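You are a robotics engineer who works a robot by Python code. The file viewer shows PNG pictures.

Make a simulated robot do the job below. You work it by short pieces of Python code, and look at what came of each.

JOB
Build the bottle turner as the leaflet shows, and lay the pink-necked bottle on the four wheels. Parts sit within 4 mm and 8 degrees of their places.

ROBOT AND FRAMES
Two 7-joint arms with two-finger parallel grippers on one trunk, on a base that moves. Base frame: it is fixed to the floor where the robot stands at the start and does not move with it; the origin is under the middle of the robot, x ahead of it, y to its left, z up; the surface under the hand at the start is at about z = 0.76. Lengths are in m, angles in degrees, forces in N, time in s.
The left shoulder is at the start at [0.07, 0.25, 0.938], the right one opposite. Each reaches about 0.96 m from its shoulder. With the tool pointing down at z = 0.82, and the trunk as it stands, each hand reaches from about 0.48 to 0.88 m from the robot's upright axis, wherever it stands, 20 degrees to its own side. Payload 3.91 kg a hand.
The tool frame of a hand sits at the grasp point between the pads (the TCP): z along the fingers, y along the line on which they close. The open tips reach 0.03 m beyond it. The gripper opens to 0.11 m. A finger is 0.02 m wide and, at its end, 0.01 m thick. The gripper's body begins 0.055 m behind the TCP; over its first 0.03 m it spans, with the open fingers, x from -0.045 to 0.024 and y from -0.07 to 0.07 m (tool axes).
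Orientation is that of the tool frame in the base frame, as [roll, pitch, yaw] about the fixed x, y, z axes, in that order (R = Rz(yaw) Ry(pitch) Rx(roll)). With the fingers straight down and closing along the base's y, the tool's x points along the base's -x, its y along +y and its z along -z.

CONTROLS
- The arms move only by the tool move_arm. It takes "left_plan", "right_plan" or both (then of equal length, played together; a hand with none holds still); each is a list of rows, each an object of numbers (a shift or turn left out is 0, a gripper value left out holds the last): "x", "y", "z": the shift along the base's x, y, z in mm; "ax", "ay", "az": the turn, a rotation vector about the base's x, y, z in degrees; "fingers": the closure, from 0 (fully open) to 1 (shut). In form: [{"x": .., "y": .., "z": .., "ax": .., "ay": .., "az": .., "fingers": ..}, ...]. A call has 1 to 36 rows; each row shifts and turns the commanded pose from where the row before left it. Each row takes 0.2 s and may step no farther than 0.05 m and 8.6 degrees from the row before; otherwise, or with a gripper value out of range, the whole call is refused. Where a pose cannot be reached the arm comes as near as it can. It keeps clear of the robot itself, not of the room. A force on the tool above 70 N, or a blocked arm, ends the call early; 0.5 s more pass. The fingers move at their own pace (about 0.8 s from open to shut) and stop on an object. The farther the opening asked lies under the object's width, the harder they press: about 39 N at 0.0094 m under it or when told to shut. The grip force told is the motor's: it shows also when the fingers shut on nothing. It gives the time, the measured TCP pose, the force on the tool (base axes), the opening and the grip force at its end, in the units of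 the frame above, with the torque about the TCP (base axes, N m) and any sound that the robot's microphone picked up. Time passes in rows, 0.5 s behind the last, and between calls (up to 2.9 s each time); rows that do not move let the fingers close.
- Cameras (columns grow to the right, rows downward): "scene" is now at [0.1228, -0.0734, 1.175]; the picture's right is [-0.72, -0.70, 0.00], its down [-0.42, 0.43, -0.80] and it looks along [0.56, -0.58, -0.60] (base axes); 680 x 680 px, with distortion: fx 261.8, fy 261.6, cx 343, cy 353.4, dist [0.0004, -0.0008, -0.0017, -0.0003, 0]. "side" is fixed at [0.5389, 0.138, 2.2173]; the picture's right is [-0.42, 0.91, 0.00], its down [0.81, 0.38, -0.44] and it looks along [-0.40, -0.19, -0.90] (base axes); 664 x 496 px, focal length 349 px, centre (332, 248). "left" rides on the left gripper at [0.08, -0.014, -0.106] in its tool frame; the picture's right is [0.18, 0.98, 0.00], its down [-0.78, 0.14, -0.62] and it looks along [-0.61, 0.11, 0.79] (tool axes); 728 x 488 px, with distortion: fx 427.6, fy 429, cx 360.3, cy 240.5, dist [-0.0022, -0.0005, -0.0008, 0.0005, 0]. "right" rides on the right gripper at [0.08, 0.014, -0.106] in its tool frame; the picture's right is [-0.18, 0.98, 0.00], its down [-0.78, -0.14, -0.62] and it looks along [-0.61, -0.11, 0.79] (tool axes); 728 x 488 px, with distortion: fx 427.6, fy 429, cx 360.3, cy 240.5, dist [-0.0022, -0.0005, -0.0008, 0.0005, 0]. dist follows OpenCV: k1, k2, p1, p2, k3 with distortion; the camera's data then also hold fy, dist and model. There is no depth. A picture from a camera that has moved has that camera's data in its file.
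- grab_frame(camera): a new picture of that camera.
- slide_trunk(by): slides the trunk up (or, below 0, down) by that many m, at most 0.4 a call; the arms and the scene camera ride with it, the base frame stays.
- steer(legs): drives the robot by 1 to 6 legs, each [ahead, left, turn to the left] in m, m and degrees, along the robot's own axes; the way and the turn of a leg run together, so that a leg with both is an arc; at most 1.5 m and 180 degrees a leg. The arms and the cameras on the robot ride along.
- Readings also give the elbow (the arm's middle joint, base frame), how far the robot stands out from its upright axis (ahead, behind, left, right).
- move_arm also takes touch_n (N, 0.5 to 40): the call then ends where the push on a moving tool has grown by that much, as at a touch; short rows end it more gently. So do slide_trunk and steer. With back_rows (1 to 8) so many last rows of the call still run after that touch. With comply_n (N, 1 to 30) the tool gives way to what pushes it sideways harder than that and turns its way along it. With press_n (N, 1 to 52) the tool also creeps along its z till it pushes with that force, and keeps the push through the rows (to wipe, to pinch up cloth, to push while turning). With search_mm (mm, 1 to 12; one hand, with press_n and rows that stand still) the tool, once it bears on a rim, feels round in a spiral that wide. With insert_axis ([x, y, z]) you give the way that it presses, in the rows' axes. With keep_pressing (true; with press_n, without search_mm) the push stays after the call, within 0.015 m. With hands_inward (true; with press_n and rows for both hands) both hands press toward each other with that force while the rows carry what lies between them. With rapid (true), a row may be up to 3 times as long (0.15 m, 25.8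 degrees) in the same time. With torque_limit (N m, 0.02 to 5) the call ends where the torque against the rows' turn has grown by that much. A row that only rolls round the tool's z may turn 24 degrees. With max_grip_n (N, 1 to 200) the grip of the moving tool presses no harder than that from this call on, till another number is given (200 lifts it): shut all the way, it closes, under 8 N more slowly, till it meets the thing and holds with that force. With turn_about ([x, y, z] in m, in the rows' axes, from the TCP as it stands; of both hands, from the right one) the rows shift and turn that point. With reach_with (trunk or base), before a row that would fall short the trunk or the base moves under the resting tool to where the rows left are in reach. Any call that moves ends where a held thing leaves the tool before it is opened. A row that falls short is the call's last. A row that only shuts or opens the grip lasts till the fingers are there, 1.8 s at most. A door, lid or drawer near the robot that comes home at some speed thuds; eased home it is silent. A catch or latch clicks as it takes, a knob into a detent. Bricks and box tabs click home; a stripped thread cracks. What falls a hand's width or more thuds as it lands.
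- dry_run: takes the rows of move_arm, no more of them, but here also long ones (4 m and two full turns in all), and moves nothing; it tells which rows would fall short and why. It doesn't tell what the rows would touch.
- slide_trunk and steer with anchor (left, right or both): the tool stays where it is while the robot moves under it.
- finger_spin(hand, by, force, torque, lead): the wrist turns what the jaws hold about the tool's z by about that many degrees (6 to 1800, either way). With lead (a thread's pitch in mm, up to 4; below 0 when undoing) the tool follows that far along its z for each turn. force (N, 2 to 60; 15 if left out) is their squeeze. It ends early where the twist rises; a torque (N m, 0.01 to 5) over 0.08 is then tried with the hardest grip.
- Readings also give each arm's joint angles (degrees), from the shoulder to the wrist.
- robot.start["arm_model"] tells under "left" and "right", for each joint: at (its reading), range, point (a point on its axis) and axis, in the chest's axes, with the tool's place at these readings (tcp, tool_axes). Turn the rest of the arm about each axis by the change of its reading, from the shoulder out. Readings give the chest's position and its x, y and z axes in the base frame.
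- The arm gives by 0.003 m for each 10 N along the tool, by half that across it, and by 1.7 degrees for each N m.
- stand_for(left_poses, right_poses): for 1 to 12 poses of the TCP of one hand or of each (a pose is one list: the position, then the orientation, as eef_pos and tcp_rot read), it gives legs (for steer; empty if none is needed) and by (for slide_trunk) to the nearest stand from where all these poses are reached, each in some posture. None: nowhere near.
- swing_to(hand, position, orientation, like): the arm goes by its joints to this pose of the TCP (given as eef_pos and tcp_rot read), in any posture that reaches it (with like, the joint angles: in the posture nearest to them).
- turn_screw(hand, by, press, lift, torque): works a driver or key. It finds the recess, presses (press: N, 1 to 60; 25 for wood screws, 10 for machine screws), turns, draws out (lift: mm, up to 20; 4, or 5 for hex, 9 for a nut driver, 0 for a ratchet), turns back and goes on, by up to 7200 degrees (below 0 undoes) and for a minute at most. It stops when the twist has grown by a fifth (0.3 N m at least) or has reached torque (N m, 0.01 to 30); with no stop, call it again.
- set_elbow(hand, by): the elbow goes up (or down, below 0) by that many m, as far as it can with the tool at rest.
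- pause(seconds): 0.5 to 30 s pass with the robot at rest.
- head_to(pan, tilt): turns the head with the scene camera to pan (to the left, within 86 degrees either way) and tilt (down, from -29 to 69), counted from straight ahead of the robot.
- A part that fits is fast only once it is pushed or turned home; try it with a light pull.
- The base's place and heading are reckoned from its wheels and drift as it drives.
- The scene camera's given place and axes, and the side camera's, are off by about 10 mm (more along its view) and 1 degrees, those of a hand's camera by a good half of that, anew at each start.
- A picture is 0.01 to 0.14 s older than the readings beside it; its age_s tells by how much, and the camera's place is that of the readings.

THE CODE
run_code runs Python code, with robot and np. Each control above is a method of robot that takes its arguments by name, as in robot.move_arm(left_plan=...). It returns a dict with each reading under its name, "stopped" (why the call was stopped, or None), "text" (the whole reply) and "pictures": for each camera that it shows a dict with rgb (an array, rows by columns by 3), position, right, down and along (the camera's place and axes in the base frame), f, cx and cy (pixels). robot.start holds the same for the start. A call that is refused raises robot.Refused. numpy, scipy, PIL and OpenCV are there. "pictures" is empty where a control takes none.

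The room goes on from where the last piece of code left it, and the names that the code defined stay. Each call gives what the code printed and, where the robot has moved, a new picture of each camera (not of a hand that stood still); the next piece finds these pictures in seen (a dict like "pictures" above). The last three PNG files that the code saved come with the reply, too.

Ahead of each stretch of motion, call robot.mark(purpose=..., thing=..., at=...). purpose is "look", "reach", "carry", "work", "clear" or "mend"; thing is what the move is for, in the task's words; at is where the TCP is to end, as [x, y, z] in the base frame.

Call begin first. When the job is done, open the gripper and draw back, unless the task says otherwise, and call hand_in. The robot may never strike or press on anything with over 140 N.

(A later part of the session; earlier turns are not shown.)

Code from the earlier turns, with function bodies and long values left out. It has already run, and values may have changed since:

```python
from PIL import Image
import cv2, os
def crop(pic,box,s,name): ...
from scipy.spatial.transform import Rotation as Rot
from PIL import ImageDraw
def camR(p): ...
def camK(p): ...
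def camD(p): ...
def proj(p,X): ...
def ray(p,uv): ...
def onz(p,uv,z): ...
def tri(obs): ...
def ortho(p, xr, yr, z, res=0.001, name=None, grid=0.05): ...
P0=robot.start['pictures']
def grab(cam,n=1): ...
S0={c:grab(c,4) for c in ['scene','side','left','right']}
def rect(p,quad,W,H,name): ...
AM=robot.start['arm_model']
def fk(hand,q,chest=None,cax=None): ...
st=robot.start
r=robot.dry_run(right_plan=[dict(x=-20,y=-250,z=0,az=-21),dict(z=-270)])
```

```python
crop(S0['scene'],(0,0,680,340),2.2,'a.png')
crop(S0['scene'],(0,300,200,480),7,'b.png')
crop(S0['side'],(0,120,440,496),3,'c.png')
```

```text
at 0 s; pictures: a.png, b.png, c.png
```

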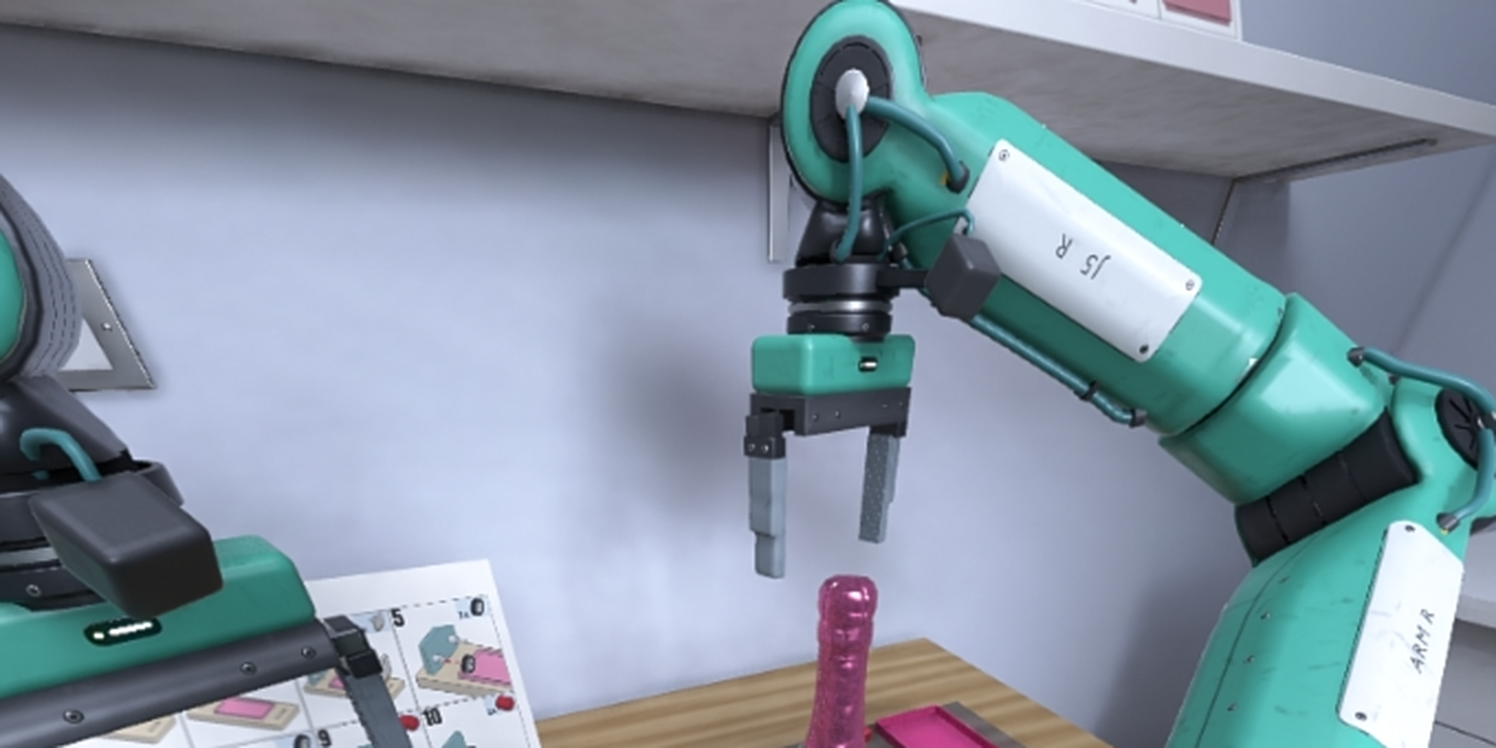

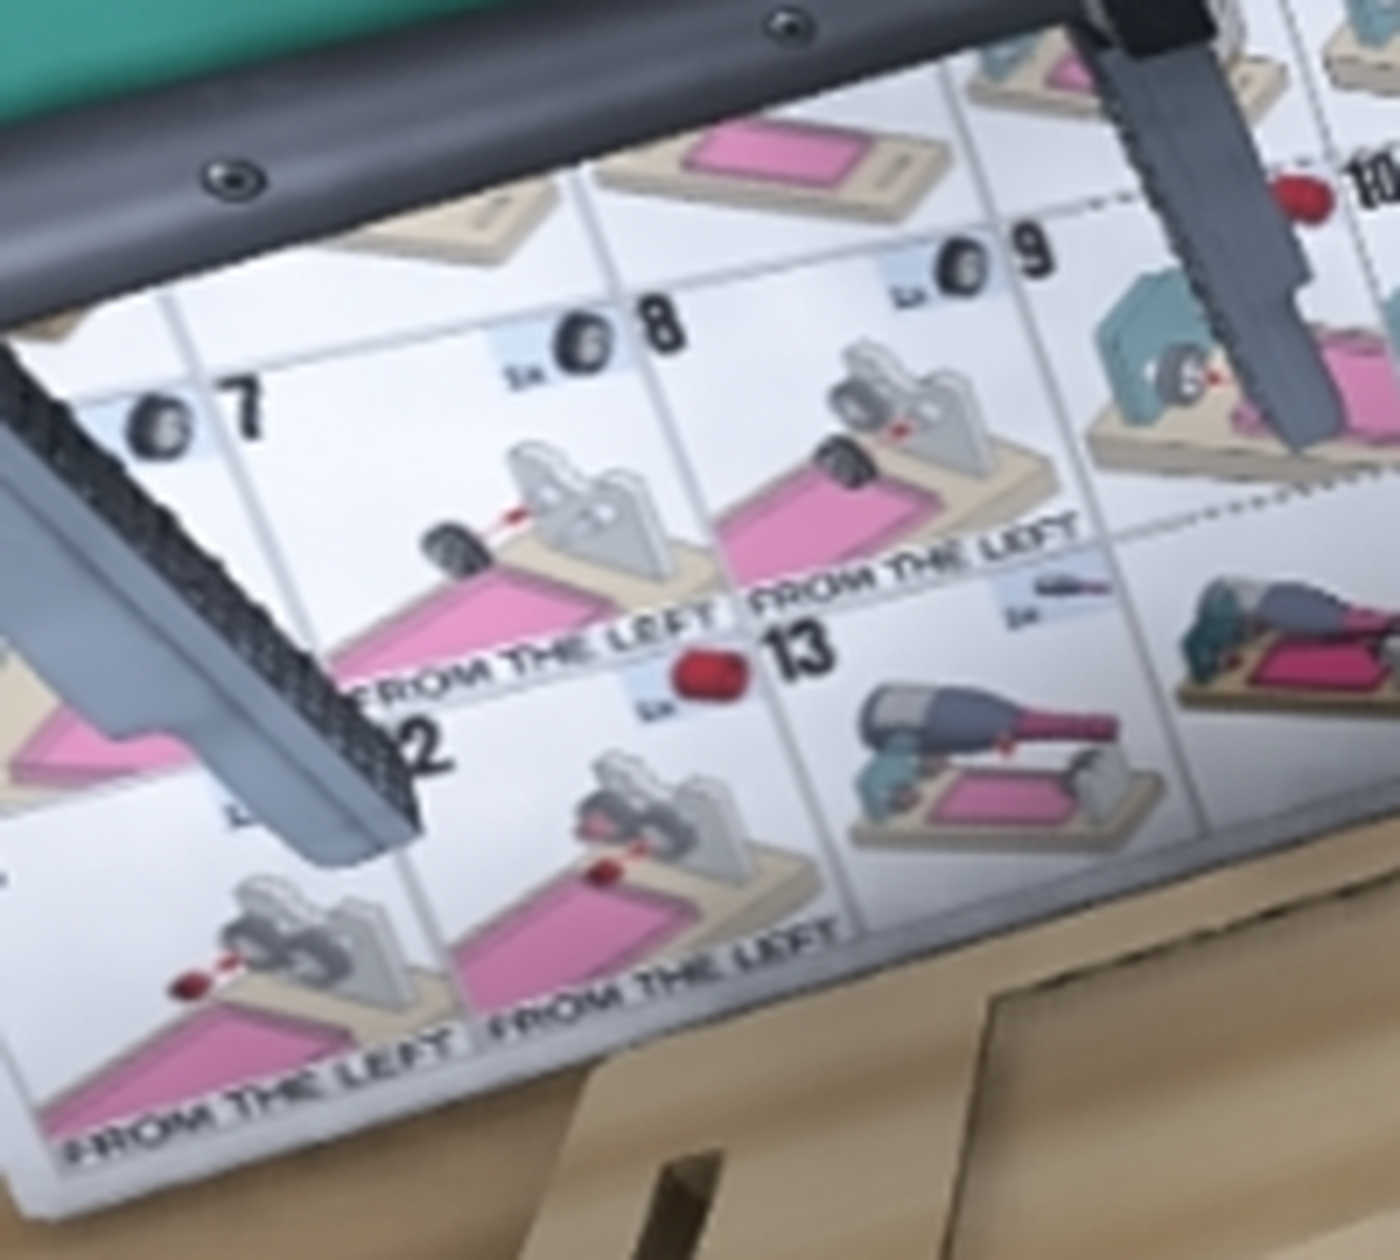

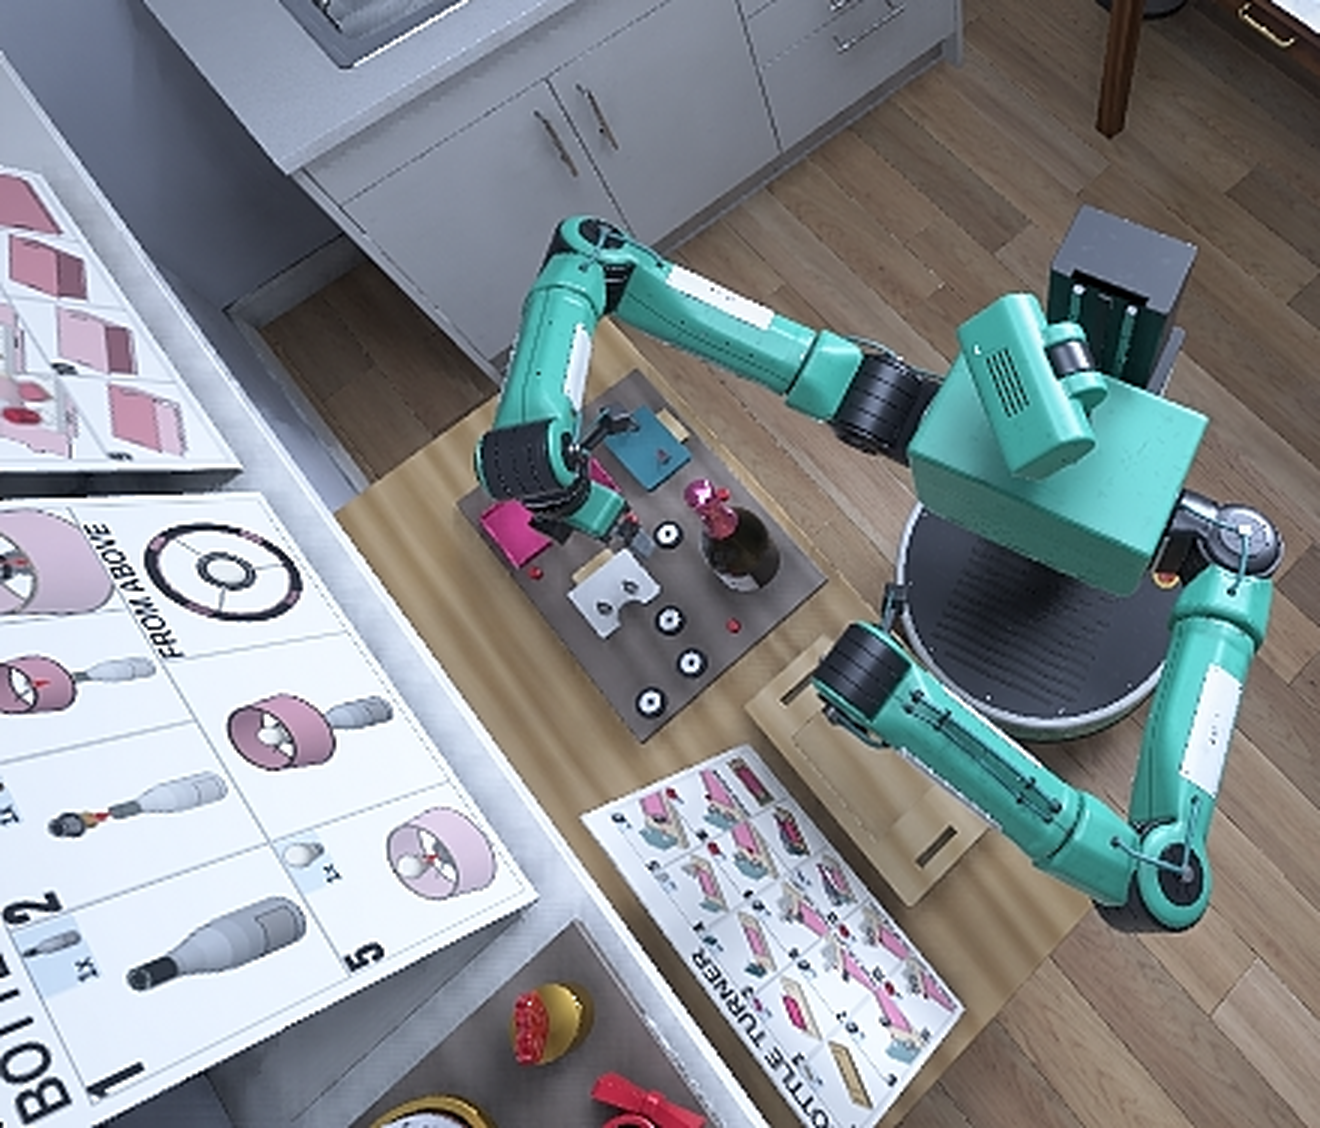

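```python
def tiles(items,name,half=14,s=12,cols=4,marks=None,gain=None):
    # items: (pic,(u,v),label); pixel centres are at integer coordinates
    T=2*half*s; rows=(len(items)+cols-1)//cols
    out=Image.new('RGB',(cols*(T+4),rows*(T+4)))
    for i,(p,uv,lab) in enumerate(items):
        u0=int(round(uv[0]))-half; v0=int(round(uv[1]))-half
        g=(np.arange(T)/s).astype(np.float32)
        mu,mv=np.meshgrid(g+u0,g+v0)
        a=cv2.remap(p['rgb'],mu,mv,cv2.INTER_CUBIC)
        if gain:
            lo,hi=np.percentile(a,[0.5,99.5]); a=np.clip((a-lo)/(hi-lo+1e-6),0,1)**gain*255; a=a.astype(np.uint8)
        im=Image.fromarray(a); d=ImageDraw.Draw(im,'RGBA')
        step=5 if half<=25 else (10 if half<=60 else 20)
        for u in range(u0,u0+2*half):
            if u%step==0: d.line([((u-u0)*s,0),((u-u0)*s,T)],fill=(0,255,255,50)); d.text(((u-u0)*s+1,0),str(u),fill=(255,255,0,255))
        for v in range(v0,v0+2*half):
            if v%step==0: d.line([(0,(v-v0)*s),(T,(v-v0)*s)],fill=(0,255,255,50)); d.text((0,(v-v0)*s),str(v),fill=(255,255,0,255))
        x=(uv[0]-u0)*s;y=(uv[1]-v0)*s; d.ellipse([x-2,y-2,x+2,y+2],fill=(0,255,0,255))
        d.text((T-70,T-12),lab,fill=(255,0,0,255))
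        out.paste(im,((i%cols)*(T+4),(i//cols)*(T+4)))
    out.save(name)
L=S0['left'];Rr=S0['right'];Sc=S0['scene'];Sd=S0['side']
def pose_of(r,h): return np.array(r[h+'_eef_pos'],float),Rot.from_euler('xyz',r[h+'_tcp_rot'],degrees=True).as_matrix()
it=[]
for h,p in [('left',L),('right',Rr)]:
    t,R=pose_of(st,h)
    print(h,R.T@(p['position']-t),'\n',R.T@camR(p))
    for y in (-0.055,0.055):
        for x in (0.01,-0.01):
            uv=proj(p,t+R@[x,y,0.03]); it.append((p,uv,'%s %g %g'%(h[0],x,y))); print(uv)
tiles(it,'a.png',half=24,s=7)
# shelf
def plane(p,a,b):
    n=np.cross(ray(p,a),ray(p,b)); n/=np.linalg.norm(n); return n,n@p['position']
n1,d1=plane(Sd,(0,135),(220,453)); n2,d2=plane(Sc,(960/2.2,0),(680,107/2.2))
for y in (0,-0.5): 
    X=np.linalg.solve(np.array([n1,n2,[0,1,0]]),[d1,d2,y]); print('shelf',X, X[0]*.93-X[1]*.367)
```

```text
left [ 0.0802 -0.0145 -0.1067] 
 [[ 0.1773 -0.7751 -0.6064]
 [ 0.9842  0.1402  0.1087]
 [ 0.0007 -0.616   0.7877]]
[207.366  136.1267]
[209.5161 186.2421]
[512.3149 185.9193]
[492.5184 228.9778]
right [ 0.081   0.0145 -0.1043] 
 [[-0.1779 -0.775  -0.6064]
 [ 0.9841 -0.1391 -0.1108]
 [ 0.0015 -0.6164  0.7874]]
[208.6403 190.7988]
[228.5588 233.7986]
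[516.5405 141.0428]
[514.1368 191.2842]
shelf [0.7191 0.     1.3495] 0.6687744916746963
shelf [ 0.5162 -0.5     1.3629] 0.6636112115738008
at 0 s; pictures: a.png
```

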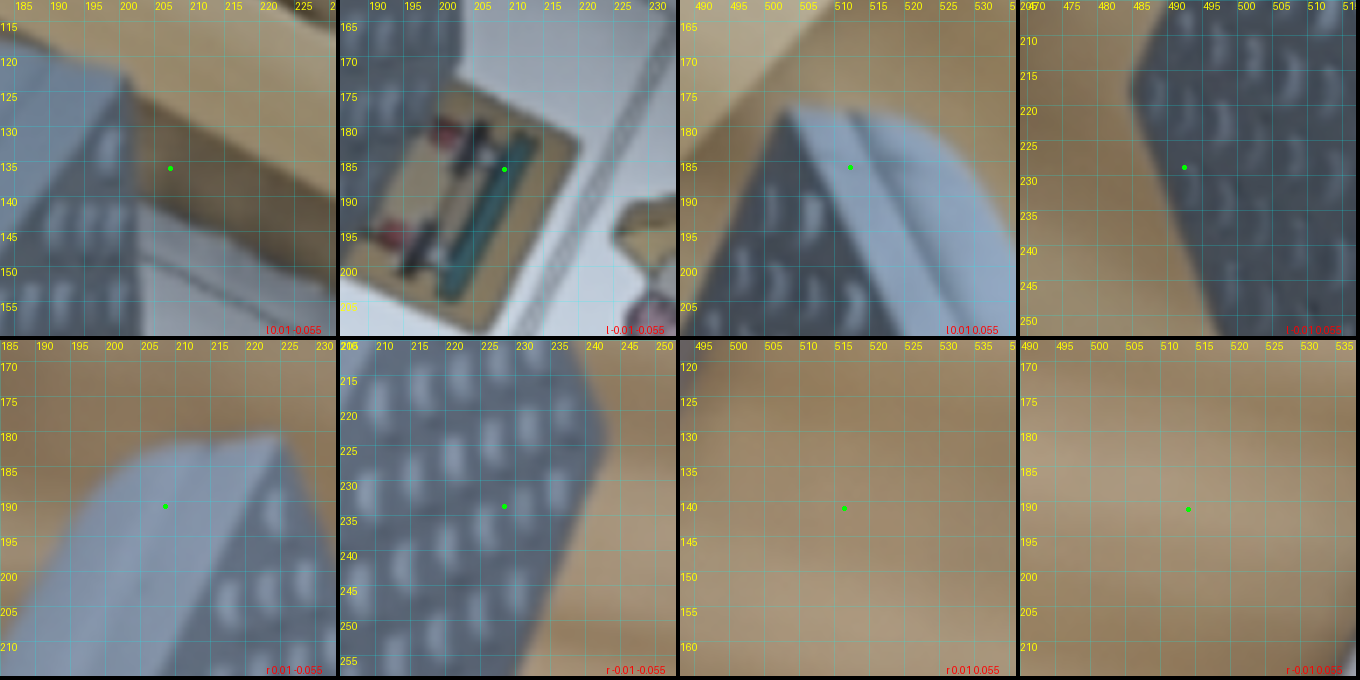

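```python
it=[(Rr,(547,129),'f'),(Rr,(544.5,178),'f'),(Rr,(102,390),'s'),(Rr,(220.5,380),'s'),(Rr,(550,348),'s'),(Rr,(705,333),'s'),
(L,(87,293),'s'),(L,(217,311),'s'),(L,(504,350),'s'),(L,(610,364),'s'),(Sc,(355,261),'rf'),(Sc,(397,246),'rf'),(Sc,(55,420),'lf'),(Sc,(190,361),'lf')]
tiles(it,'a.png',half=20,s=7,cols=5)
def f2(x,y): return (727.75-x/2,487.75-y/2)
it=[(L,f2(581,560),'SL_fl'),(L,f2(600,568),'SL_fr'),(L,f2(495,656),'SL_nl'),(L,f2(513,668),'SL_nr'),(L,f2(711,588),'R_fl'),(L,f2(1065,779),'R_fr'),(L,f2(576,767),'R_nl'),(L,f2(1140,877),'SR_fl'),(L,f2(1173,894),'SR_fr'),
(Rr,f2(169,862),'SR_fl'),(Rr,f2(193,867),'SR_fr'),(Rr,f2(123,800),'R_fr'),(Rr,f2(520,597),'mat'),(Rr,f2(1395,753),'mat'),(L,f2(1440,680),'mat')]
tiles(it,'b.png',half=10,s=14,cols=5,gain=1)
def f4(x,y): return (x/4-.5,240+y/4-.5)
it=[(Sc,f4(378,906),'SL_fl'),(Sc,f4(413,898),'SL_fr'),(Sc,f4(333,1048),'SL_nl'),(Sc,f4(375,1038),'SL_nr'),(Sc,f4(568,808),'R_fl'),(Sc,f4(976,684),'R_fr'),(Sc,f4(525,1028),'R_nl'),(Sc,f4(1008,852),'R_nr'),(Sc,f4(1057,686),'SR_fl'),(Sc,f4(1082,680),'SR_fr'),(Sc,f4(1082,784),'SR_nl'),(Sc,f4(1108,775),'SR_nr'),(Sc,(291.5,357.5),'mat'),(Sc,(434,318.5),'mat'),(Sc,(343,463),'mat')]
tiles(it,'c.png',half=10,s=14,cols=5,gain=1)
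```

```text
at 0 s; pictures: a.png, b.png, c.png
```

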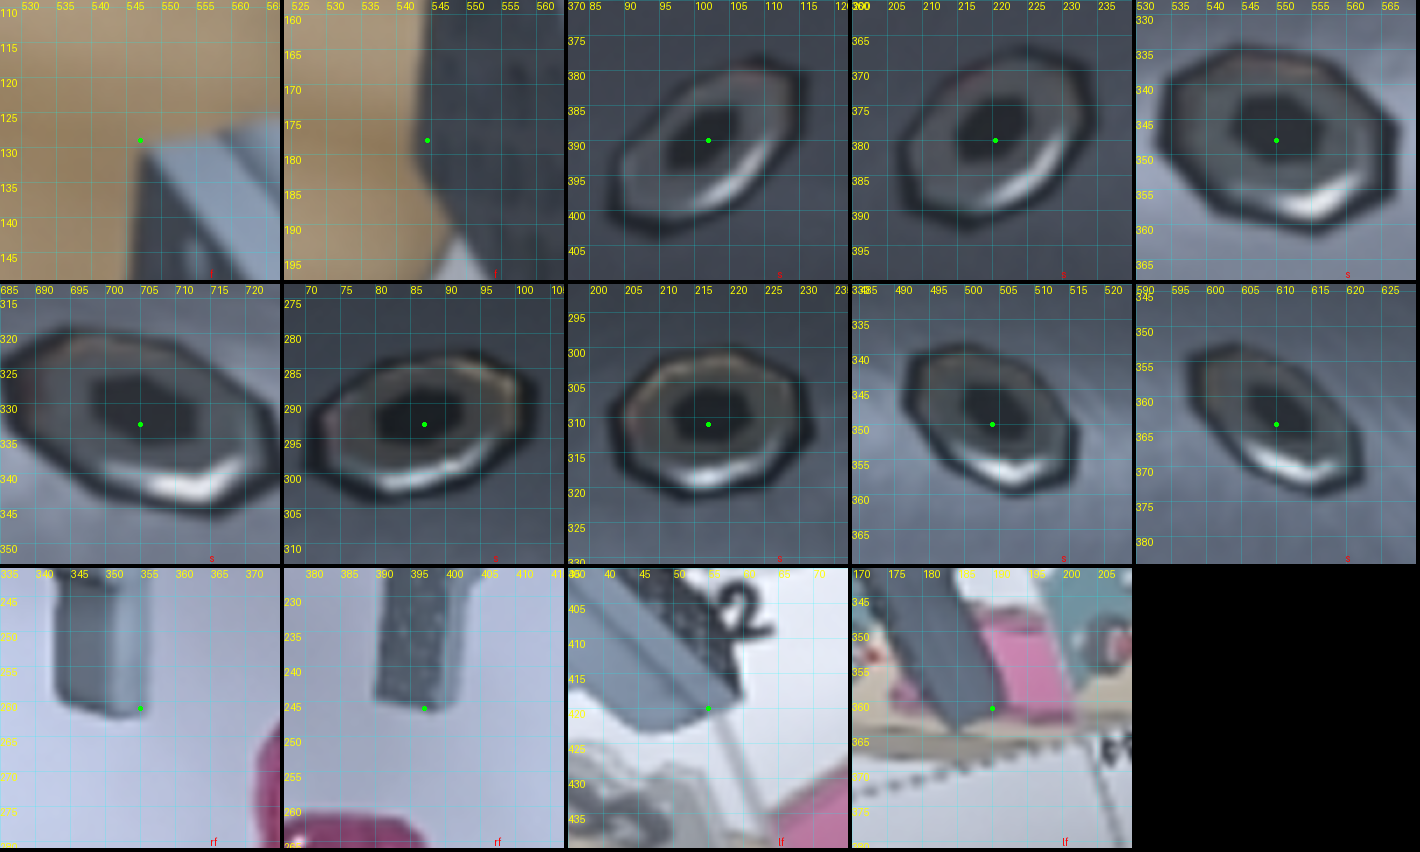

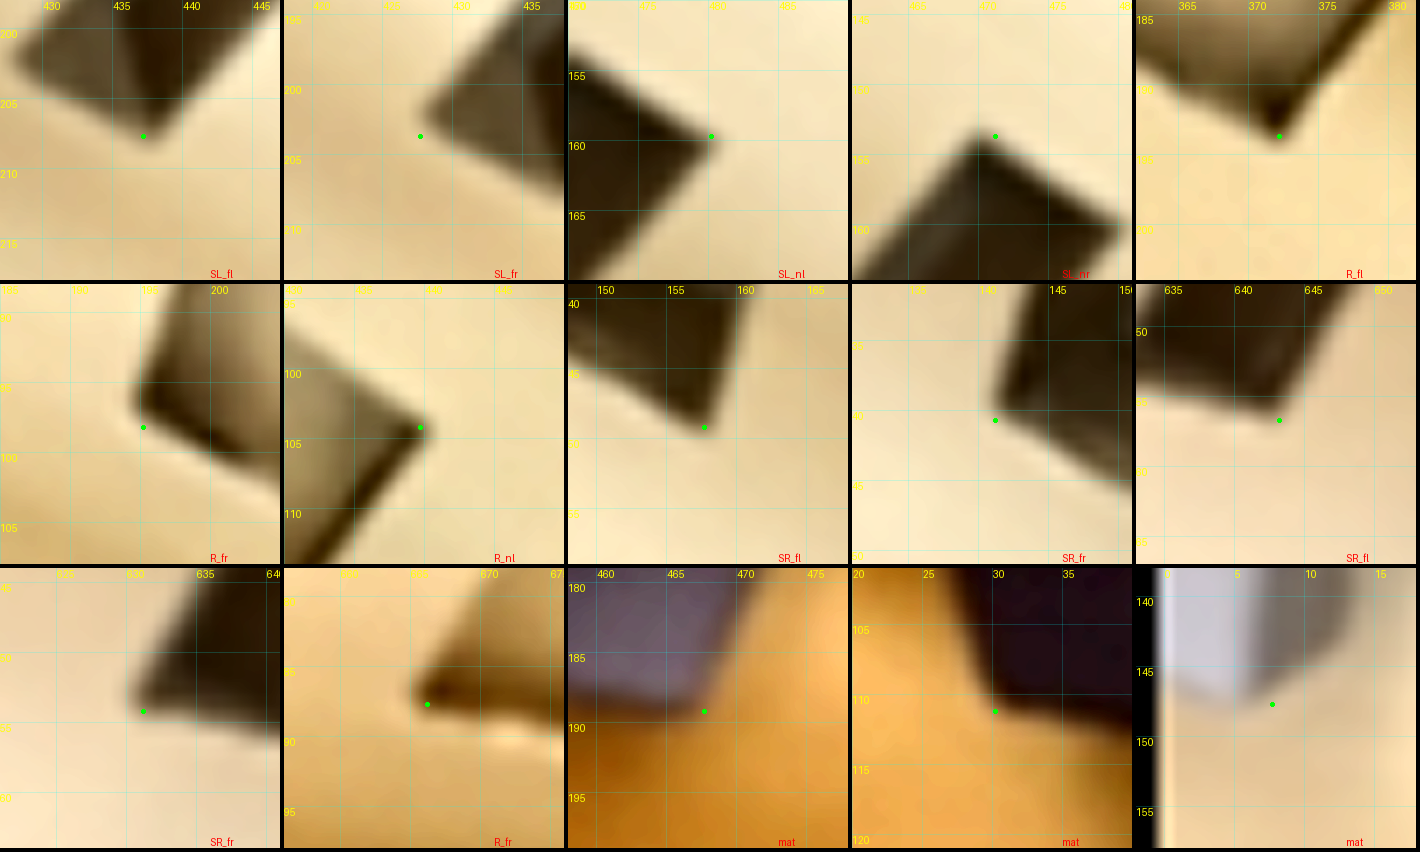

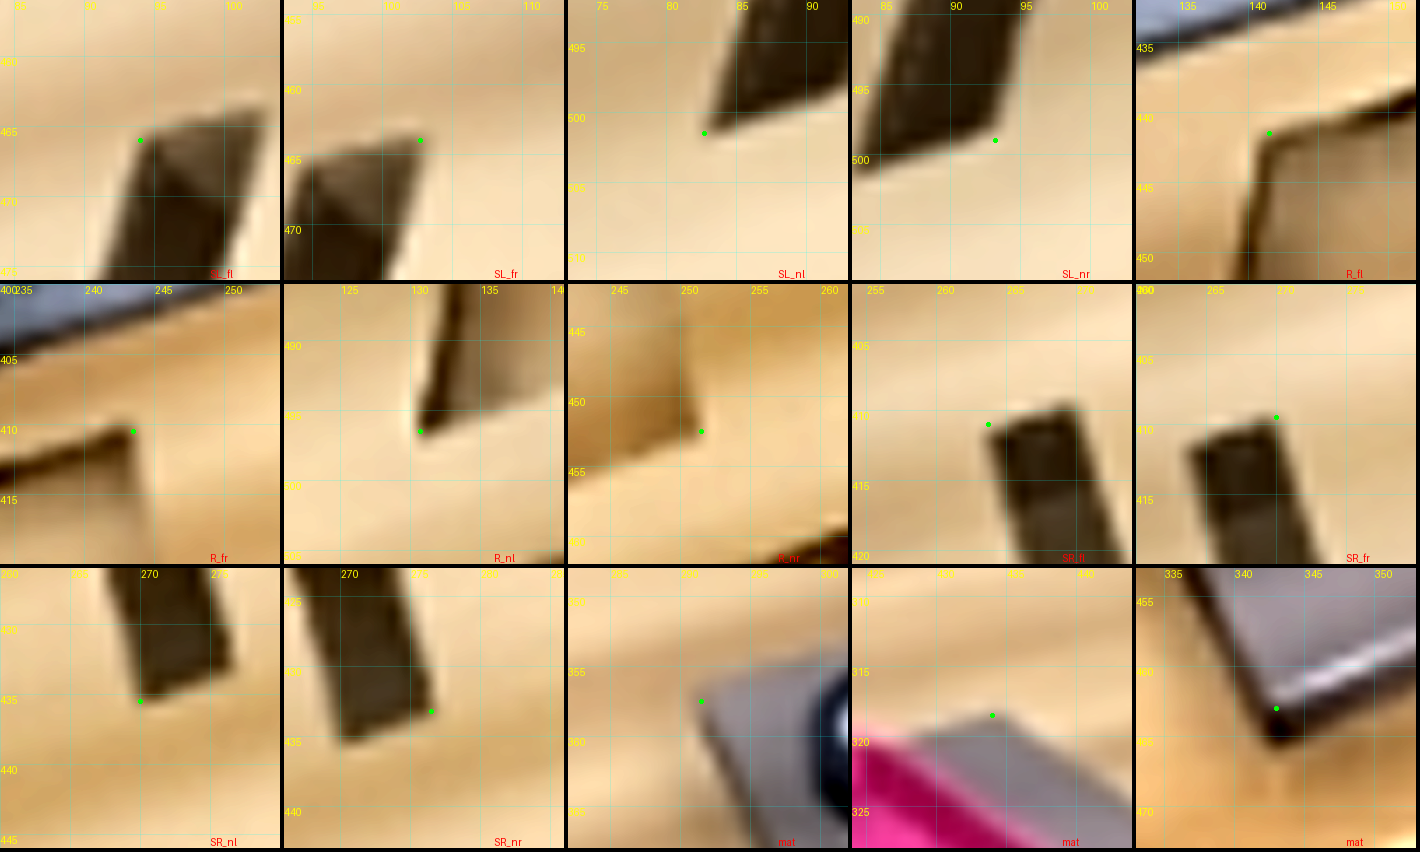

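```python
from scipy.optimize import least_squares
for c in ['left','right','scene']:
    print(c,P0[c]['position'],S0[c]['position'],P0[c]['along'],S0[c]['along'])
def rv(v): return Rot.from_rotvec(np.radians(v)).as_matrix()
def orthn(M):
    U,_,Vt=np.linalg.svd(M); return U@Vt
MNT={}
for h in ['left','right']:
    t,R=pose_of(st,h); p=S0[h]; MNT[h]=(R.T@(p['position']-t),orthn(R.T@camR(p)))
def withpose(p,t,R):
    q=dict(p); q['position']=t; q['right'],q['down'],q['along']=R[:,0],R[:,1],R[:,2]; return q
def corr(p,c):
    R=orthn(camR(p)); return withpose(p,p['position']+R@(np.array(c[:3])*1e-3),R@rv(c[3:]))
FING={'left':[(201.0,122.5),(202.5,172.5),(502.8,177),(483.5,217.5)],'right':[(224.8,180.3),(243.3,223.5),(547,130),(542.3,180.5)]}
SCREW={'left':[(86.4,291.7),(217.5,309.7),(504.3,348.6),(610.5,362.5)],'right':[(101.1,389.9),(220,378.4),(550,346.5),(705.3,330.6)]}
def s5(x,y): return (140+x/5-.5,230+y/5-.5)
def c5(x,y): return (280+x/5-.5,240+y/5-.5)
def f2(x,y): return (727.5-x/2,487.5-y/2)
O0={'left':dict(SL_fl=(437.9,208.4),SL_fr=(427.3,202.5),SL_nl=(481,160.2),SL_nr=(470,153.2),R_fl=(372.3,194.6),R_fr=(194.3,97.2),R_nl=(440.8,104.3),SR_fl=(158.1,50),SR_fr=(140.9,40.3),M_fl=(5,148)),
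'right':dict(SR_fl=(643.2,55.9),SR_fr=(629.9,53.9),R_fr=(664.8,87.8),M_fl=(467.3,189.5),M_fr=(30,111.2),W1=f2(545,662),W2=f2(505,798),W3=f2(639,857)),
'scene':dict(SL_fl=(94.2,465.7),SL_fr=(103,463.5),SL_nl=(82.8,501.8),SL_nr=(93.2,498.8),R_fl=(140.8,441.4),R_fr=(243.3,410),R_nl=(130.4,497.2),R_nr=(251.7,452.8),SR_fl=(263.5,411.5),SR_fr=(270,409.4),SR_nl=(270,435.9),SR_nr=(276.8,433.3),M_fl=(291.3,357.2),M_fr=(434.5,318.3),M_nl=(343,462.8),W1=c5(139,595),W2=c5(195,679),W3=c5(345,654),W4=c5(617,689),BT=(385.5,265)),
'side':dict(W1=s5(385,620),W2=s5(452,554),W3=s5(415,483),W4=s5(413,340),M_fl=s5(372,688),M_fr=s5(60,288),M_nl=s5(680,415),BT=s5(463,270),SL_fl=s5(837,897),SL_nl=s5(895,838))}
names=sorted({k for o in O0.values() for k in o})
grp=lambda n:{'S':0,'R':0,'M':1,'W':2,'B':3}[n[0]]
cams=['left','right','scene','side']
def unpack(x):
    return {c:x[6*i:6*i+6] for i,c in enumerate(cams)},x[24:28],x[28:34],{n:np.r_[x[34+2*i:36+2*i],x[24+grp(n)]] for i,n in enumerate(names)}
def res0(x,show=False):
    C,zs,g,X=unpack(x); r=[]
    for c in cams:
        s=np.array([4,4,6,.5,.5,.5]) if c in MNT else np.array([8,8,14,.8,.8,.8]); r+=list(C[c]/s)
        p=corr(S0[c],C[c])
        for n,uv in O0[c].items():
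            e=proj(p,X[n])-uv; r+=list(e/(0.4 if n[0] in 'SRW' and c!='side' else (3 if n=='BT' else .8)))
            if show and abs(e).max()>.7: print(c,n,e)
        if c in MNT:
            p=corr(withpose(S0[c],*MNT[c]),C[c]); w,zt=g[4],g[5]
            e=proj(p,np.array([[w,-55,zt],[-w,-55,zt],[w,55,zt],[-w,55,zt]])*1e-3)-FING[c]; r+=list(e.ravel()/.5)
            e2=proj(p,np.array([[g[0],y,g[1]] for y in (-g[2],-g[3],g[3],g[2])])*1e-3)-SCREW[c]; r+=list(e2.ravel()/.4)
            if show: print(e.ravel(),e2.ravel())
    p=corr(S0['scene'],C['scene'])
    for h,pt,uv in [('right',[g[4],55,g[5]],(356,262)),('right',[g[4],-55,g[5]],(398.8,246.8)),('right',[-g[4],-55,g[5]],(389.7,244.6)),('left',[g[4],55,g[5]],(60.3,418.7))]:
        t,R=pose_of(st,h); e=proj(p,t+R@np.array(pt)*1e-3)-uv; r+=list(e/1.0)
        if show: print('tip',e)
    r+=[(g[4]-10)/.5,(g[5]-30)/1.,(g[0]-24)/3]
    return np.array(r)
x0=np.r_[np.zeros(24),.785,.765,.78,1.07,24,-62,45,27,10,30]
for n in names: x0=np.r_[x0,onz(Sc,O0['scene'][n],x0[24+grp(n)])[:2]]
sol=least_squares(res0,x0,x_scale='jac'); res0(sol.x,True)
C0,zs,g0,X0=unpack(sol.x); sd=np.sqrt(np.diag(np.linalg.inv(sol.jac.T@sol.jac)))
print(sol.cost); print(C0); print(zs,g0); print(sd[:34])
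d=X0['SL_fl']+X0['SL_nl']-X0['SR_fl']-X0['SR_nl']; TH=np.degrees(np.arctan2(-d[0],d[1])); print('yaw',TH)
d=X0['M_fl']-X0['M_fr']; print(np.degrees(np.arctan2(-d[0],d[1])))
RC=rv([0,0,TH])
for n in names: print(n,X0[n],RC.T@X0[n])
```

```text
left [ 0.3407 -0.0669  1.1197] [ 0.3407 -0.0669  1.1197] [ 0.605   0.1101 -0.7886] [ 0.605   0.1101 -0.7886]
right [ 0.3075 -0.414   1.184 ] [ 0.3075 -0.414   1.184 ] [ 0.605  -0.1094 -0.7886] [ 0.605  -0.1094 -0.7886]
scene [ 0.1228 -0.0734  1.175 ] [ 0.1228 -0.0734  1.175 ] [ 0.5584 -0.5764 -0.5966] [ 0.5584 -0.5764 -0.5966]
[ 0.0296  0.0496  0.4713 -1.4488 -0.0886 -0.0317  0.4698  0.8797] [ 0.001   0.3353 -0.037   0.1084 -0.1452 -0.3101 -0.0064 -0.0751]
[ 0.4771 -0.178   0.3245  0.2064  0.0371 -0.0957 -0.0413  0.6426] [-0.2731  0.0551  0.0713  0.0744  0.1386 -0.3305 -0.1365  0.1231]
tip [ 1.6934 -1.5801]
tip [ 0.5209 -0.8538]
tip [ 0.7548 -0.7096]
tip [ 0.4145 -0.6364]
30.152358384559015
{'left': array([ 3.1593,  4.2503, -1.2719, -0.0905,  0.0324, -0.8124]), 'right': array([-6.2302,  3.6918,  5.961 ,  0.2835, -0.4526, -0.537 ]), 'scene': array([  4.4338,   2.7861, -10.6884,  -0.7203,  -0.2525,  -0.0232]), 'side': array([ 0.5403,  1.5847,  2.901 , -0.5128,  0.2255, -0.2883])}
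[0.7828 0.7672 0.7819 1.066 ] [ 24.1047 -63.7762  44.032   24.1473   9.5782  30.177 ]
[0.2996 0.8502 0.7852 0.2378 0.1017 0.0552 0.2154 0.8002 0.7823 0.2065 0.0795 0.0435 1.5192 2.0011 0.9838 0.2193 0.1749 0.1338 7.0682 7.3157 6.9637 0.297
 0.2692 0.2468 0.0013 0.0019 0.0016 0.0056 0.8247 1.1397 0.6175 0.3432 0.0724 0.9559]
yaw -21.141476629039992
-20.960088134703117
BT [ 0.3073 -0.3461  1.066 ] [ 0.4114 -0.2119  1.066 ]
M_fl [ 0.5753 -0.3518  0.7672] [ 0.6635 -0.1206  0.7672]
M_fr [ 0.4108 -0.7813  0.7672] [ 0.6649 -0.5805  0.7672]
M_nl [ 0.2785 -0.2383  0.7672] [ 0.3457 -0.1218  0.7672]
R_fl [ 0.5495 -0.0148  0.7828] [0.5179 0.1844 0.7828]
R_fr [ 0.4877 -0.1741  0.7828] [0.5177 0.0136 0.7828]
R_nl [0.4553 0.0221 0.7828] [0.4167 0.1848 0.7828]
R_nr [ 0.3936 -0.1382  0.7828] [0.417  0.013  0.7828]
SL_fl [0.5524 0.0498 0.7828] [0.4972 0.2457 0.7828]
SL_fr [0.5478 0.0385 0.7828] [0.497  0.2335 0.7828]
SL_nl [0.4964 0.0718 0.7828] [0.4371 0.246  0.7828]
SL_nr [0.4917 0.0603 0.7828] [0.4369 0.2335 0.7828]
SR_fl [ 0.4559 -0.1992  0.7828] [ 0.4971 -0.0214  0.7828]
SR_fr [ 0.4516 -0.2112  0.7828] [ 0.4974 -0.0341  0.7828]
SR_nl [ 0.4    -0.178   0.7828] [ 0.4373 -0.0218  0.7828]
SR_nr [ 0.396  -0.1895  0.7828] [ 0.4377 -0.0339  0.7828]
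W1 [ 0.5253 -0.3657  0.7819] [ 0.6218 -0.1516  0.7819]
W2 [ 0.4593 -0.3446  0.7819] [ 0.5527 -0.1558  0.7819]
W3 [ 0.4228 -0.4029  0.7819] [ 0.5396 -0.2233  0.7819]
W4 [ 0.3194 -0.4715  0.7819] [ 0.468  -0.3245  0.7819]
at 0 s; pictures: none, as the robot has not moved
```

```python
TH=-21.1; RC=rv([0,0,TH])
W=lambda p: np.asarray(p,float)@RC.T   # counter -> base
Cc=lambda p: np.asarray(p,float)@RC    # base -> counter
def toC(p): return withpose(p,Cc(p['position']),RC.T@camR(p))
K0={c:toC(corr(S0[c],C0[c])) for c in cams}
ortho(K0['right'],(0.46,0.68),(-0.6,-0.1),0.778,0.0003,'a.png',grid=0.02)
ortho(K0['scene'],(0.32,0.68),(-0.6,-0.1),0.778,0.00035,'b.png',grid=0.02)
ortho(K0['side'],(0.32,0.68),(-0.6,-0.1),0.778,0.00035,'c.png',grid=0.02)
print('leaflet top right',tri([(K0['scene'],(222,254.5)),(K0['side'],s5(268,808))]))
print('leaflet bottom right',tri([(K0['scene'],(262,396)),(K0['side'],s5(548,692)),(K0['left'],(141,110)),(K0['right'],(591,119))]))
print('leaflet bottom left',tri([(K0['scene'],(5,473)),(K0['side'],s5(908,1132))]))
for uv in [(287/3,120+170/3),(960/3,120-60/3),(497/3,120+372/3)]:
    print(onz(K0['side'],uv,0.9),onz(K0['side'],uv,0.0))
```

```text
leaflet top right (array([ 0.7153, -0.0278,  1.0197]), [array([ 0.5, -0.2]), array([0.2, 0.2])])
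leaflet bottom right (array([ 0.564 , -0.0255,  0.761 ]), [array([-1.2, -0. ]), array([-0.3, -0.3]), array([ 0.6, -0.1]), array([-1.1, -0.7])])
leaflet bottom left (array([0.564 , 0.3932, 0.7593]), [array([-0.7,  0.5]), array([-0.3, -0. ])])
[ 0.5455 -1.1488  0.9   ] [ 0.609 -2.157  0.   ]
[-0.5454 -0.7989  0.9   ] [-1.2292 -1.5675  0.    ]
[ 0.5003 -0.6254  0.9   ] [ 0.5329 -1.2751  0.    ]
at 0 s; pictures: a.png, b.png, c.png
```

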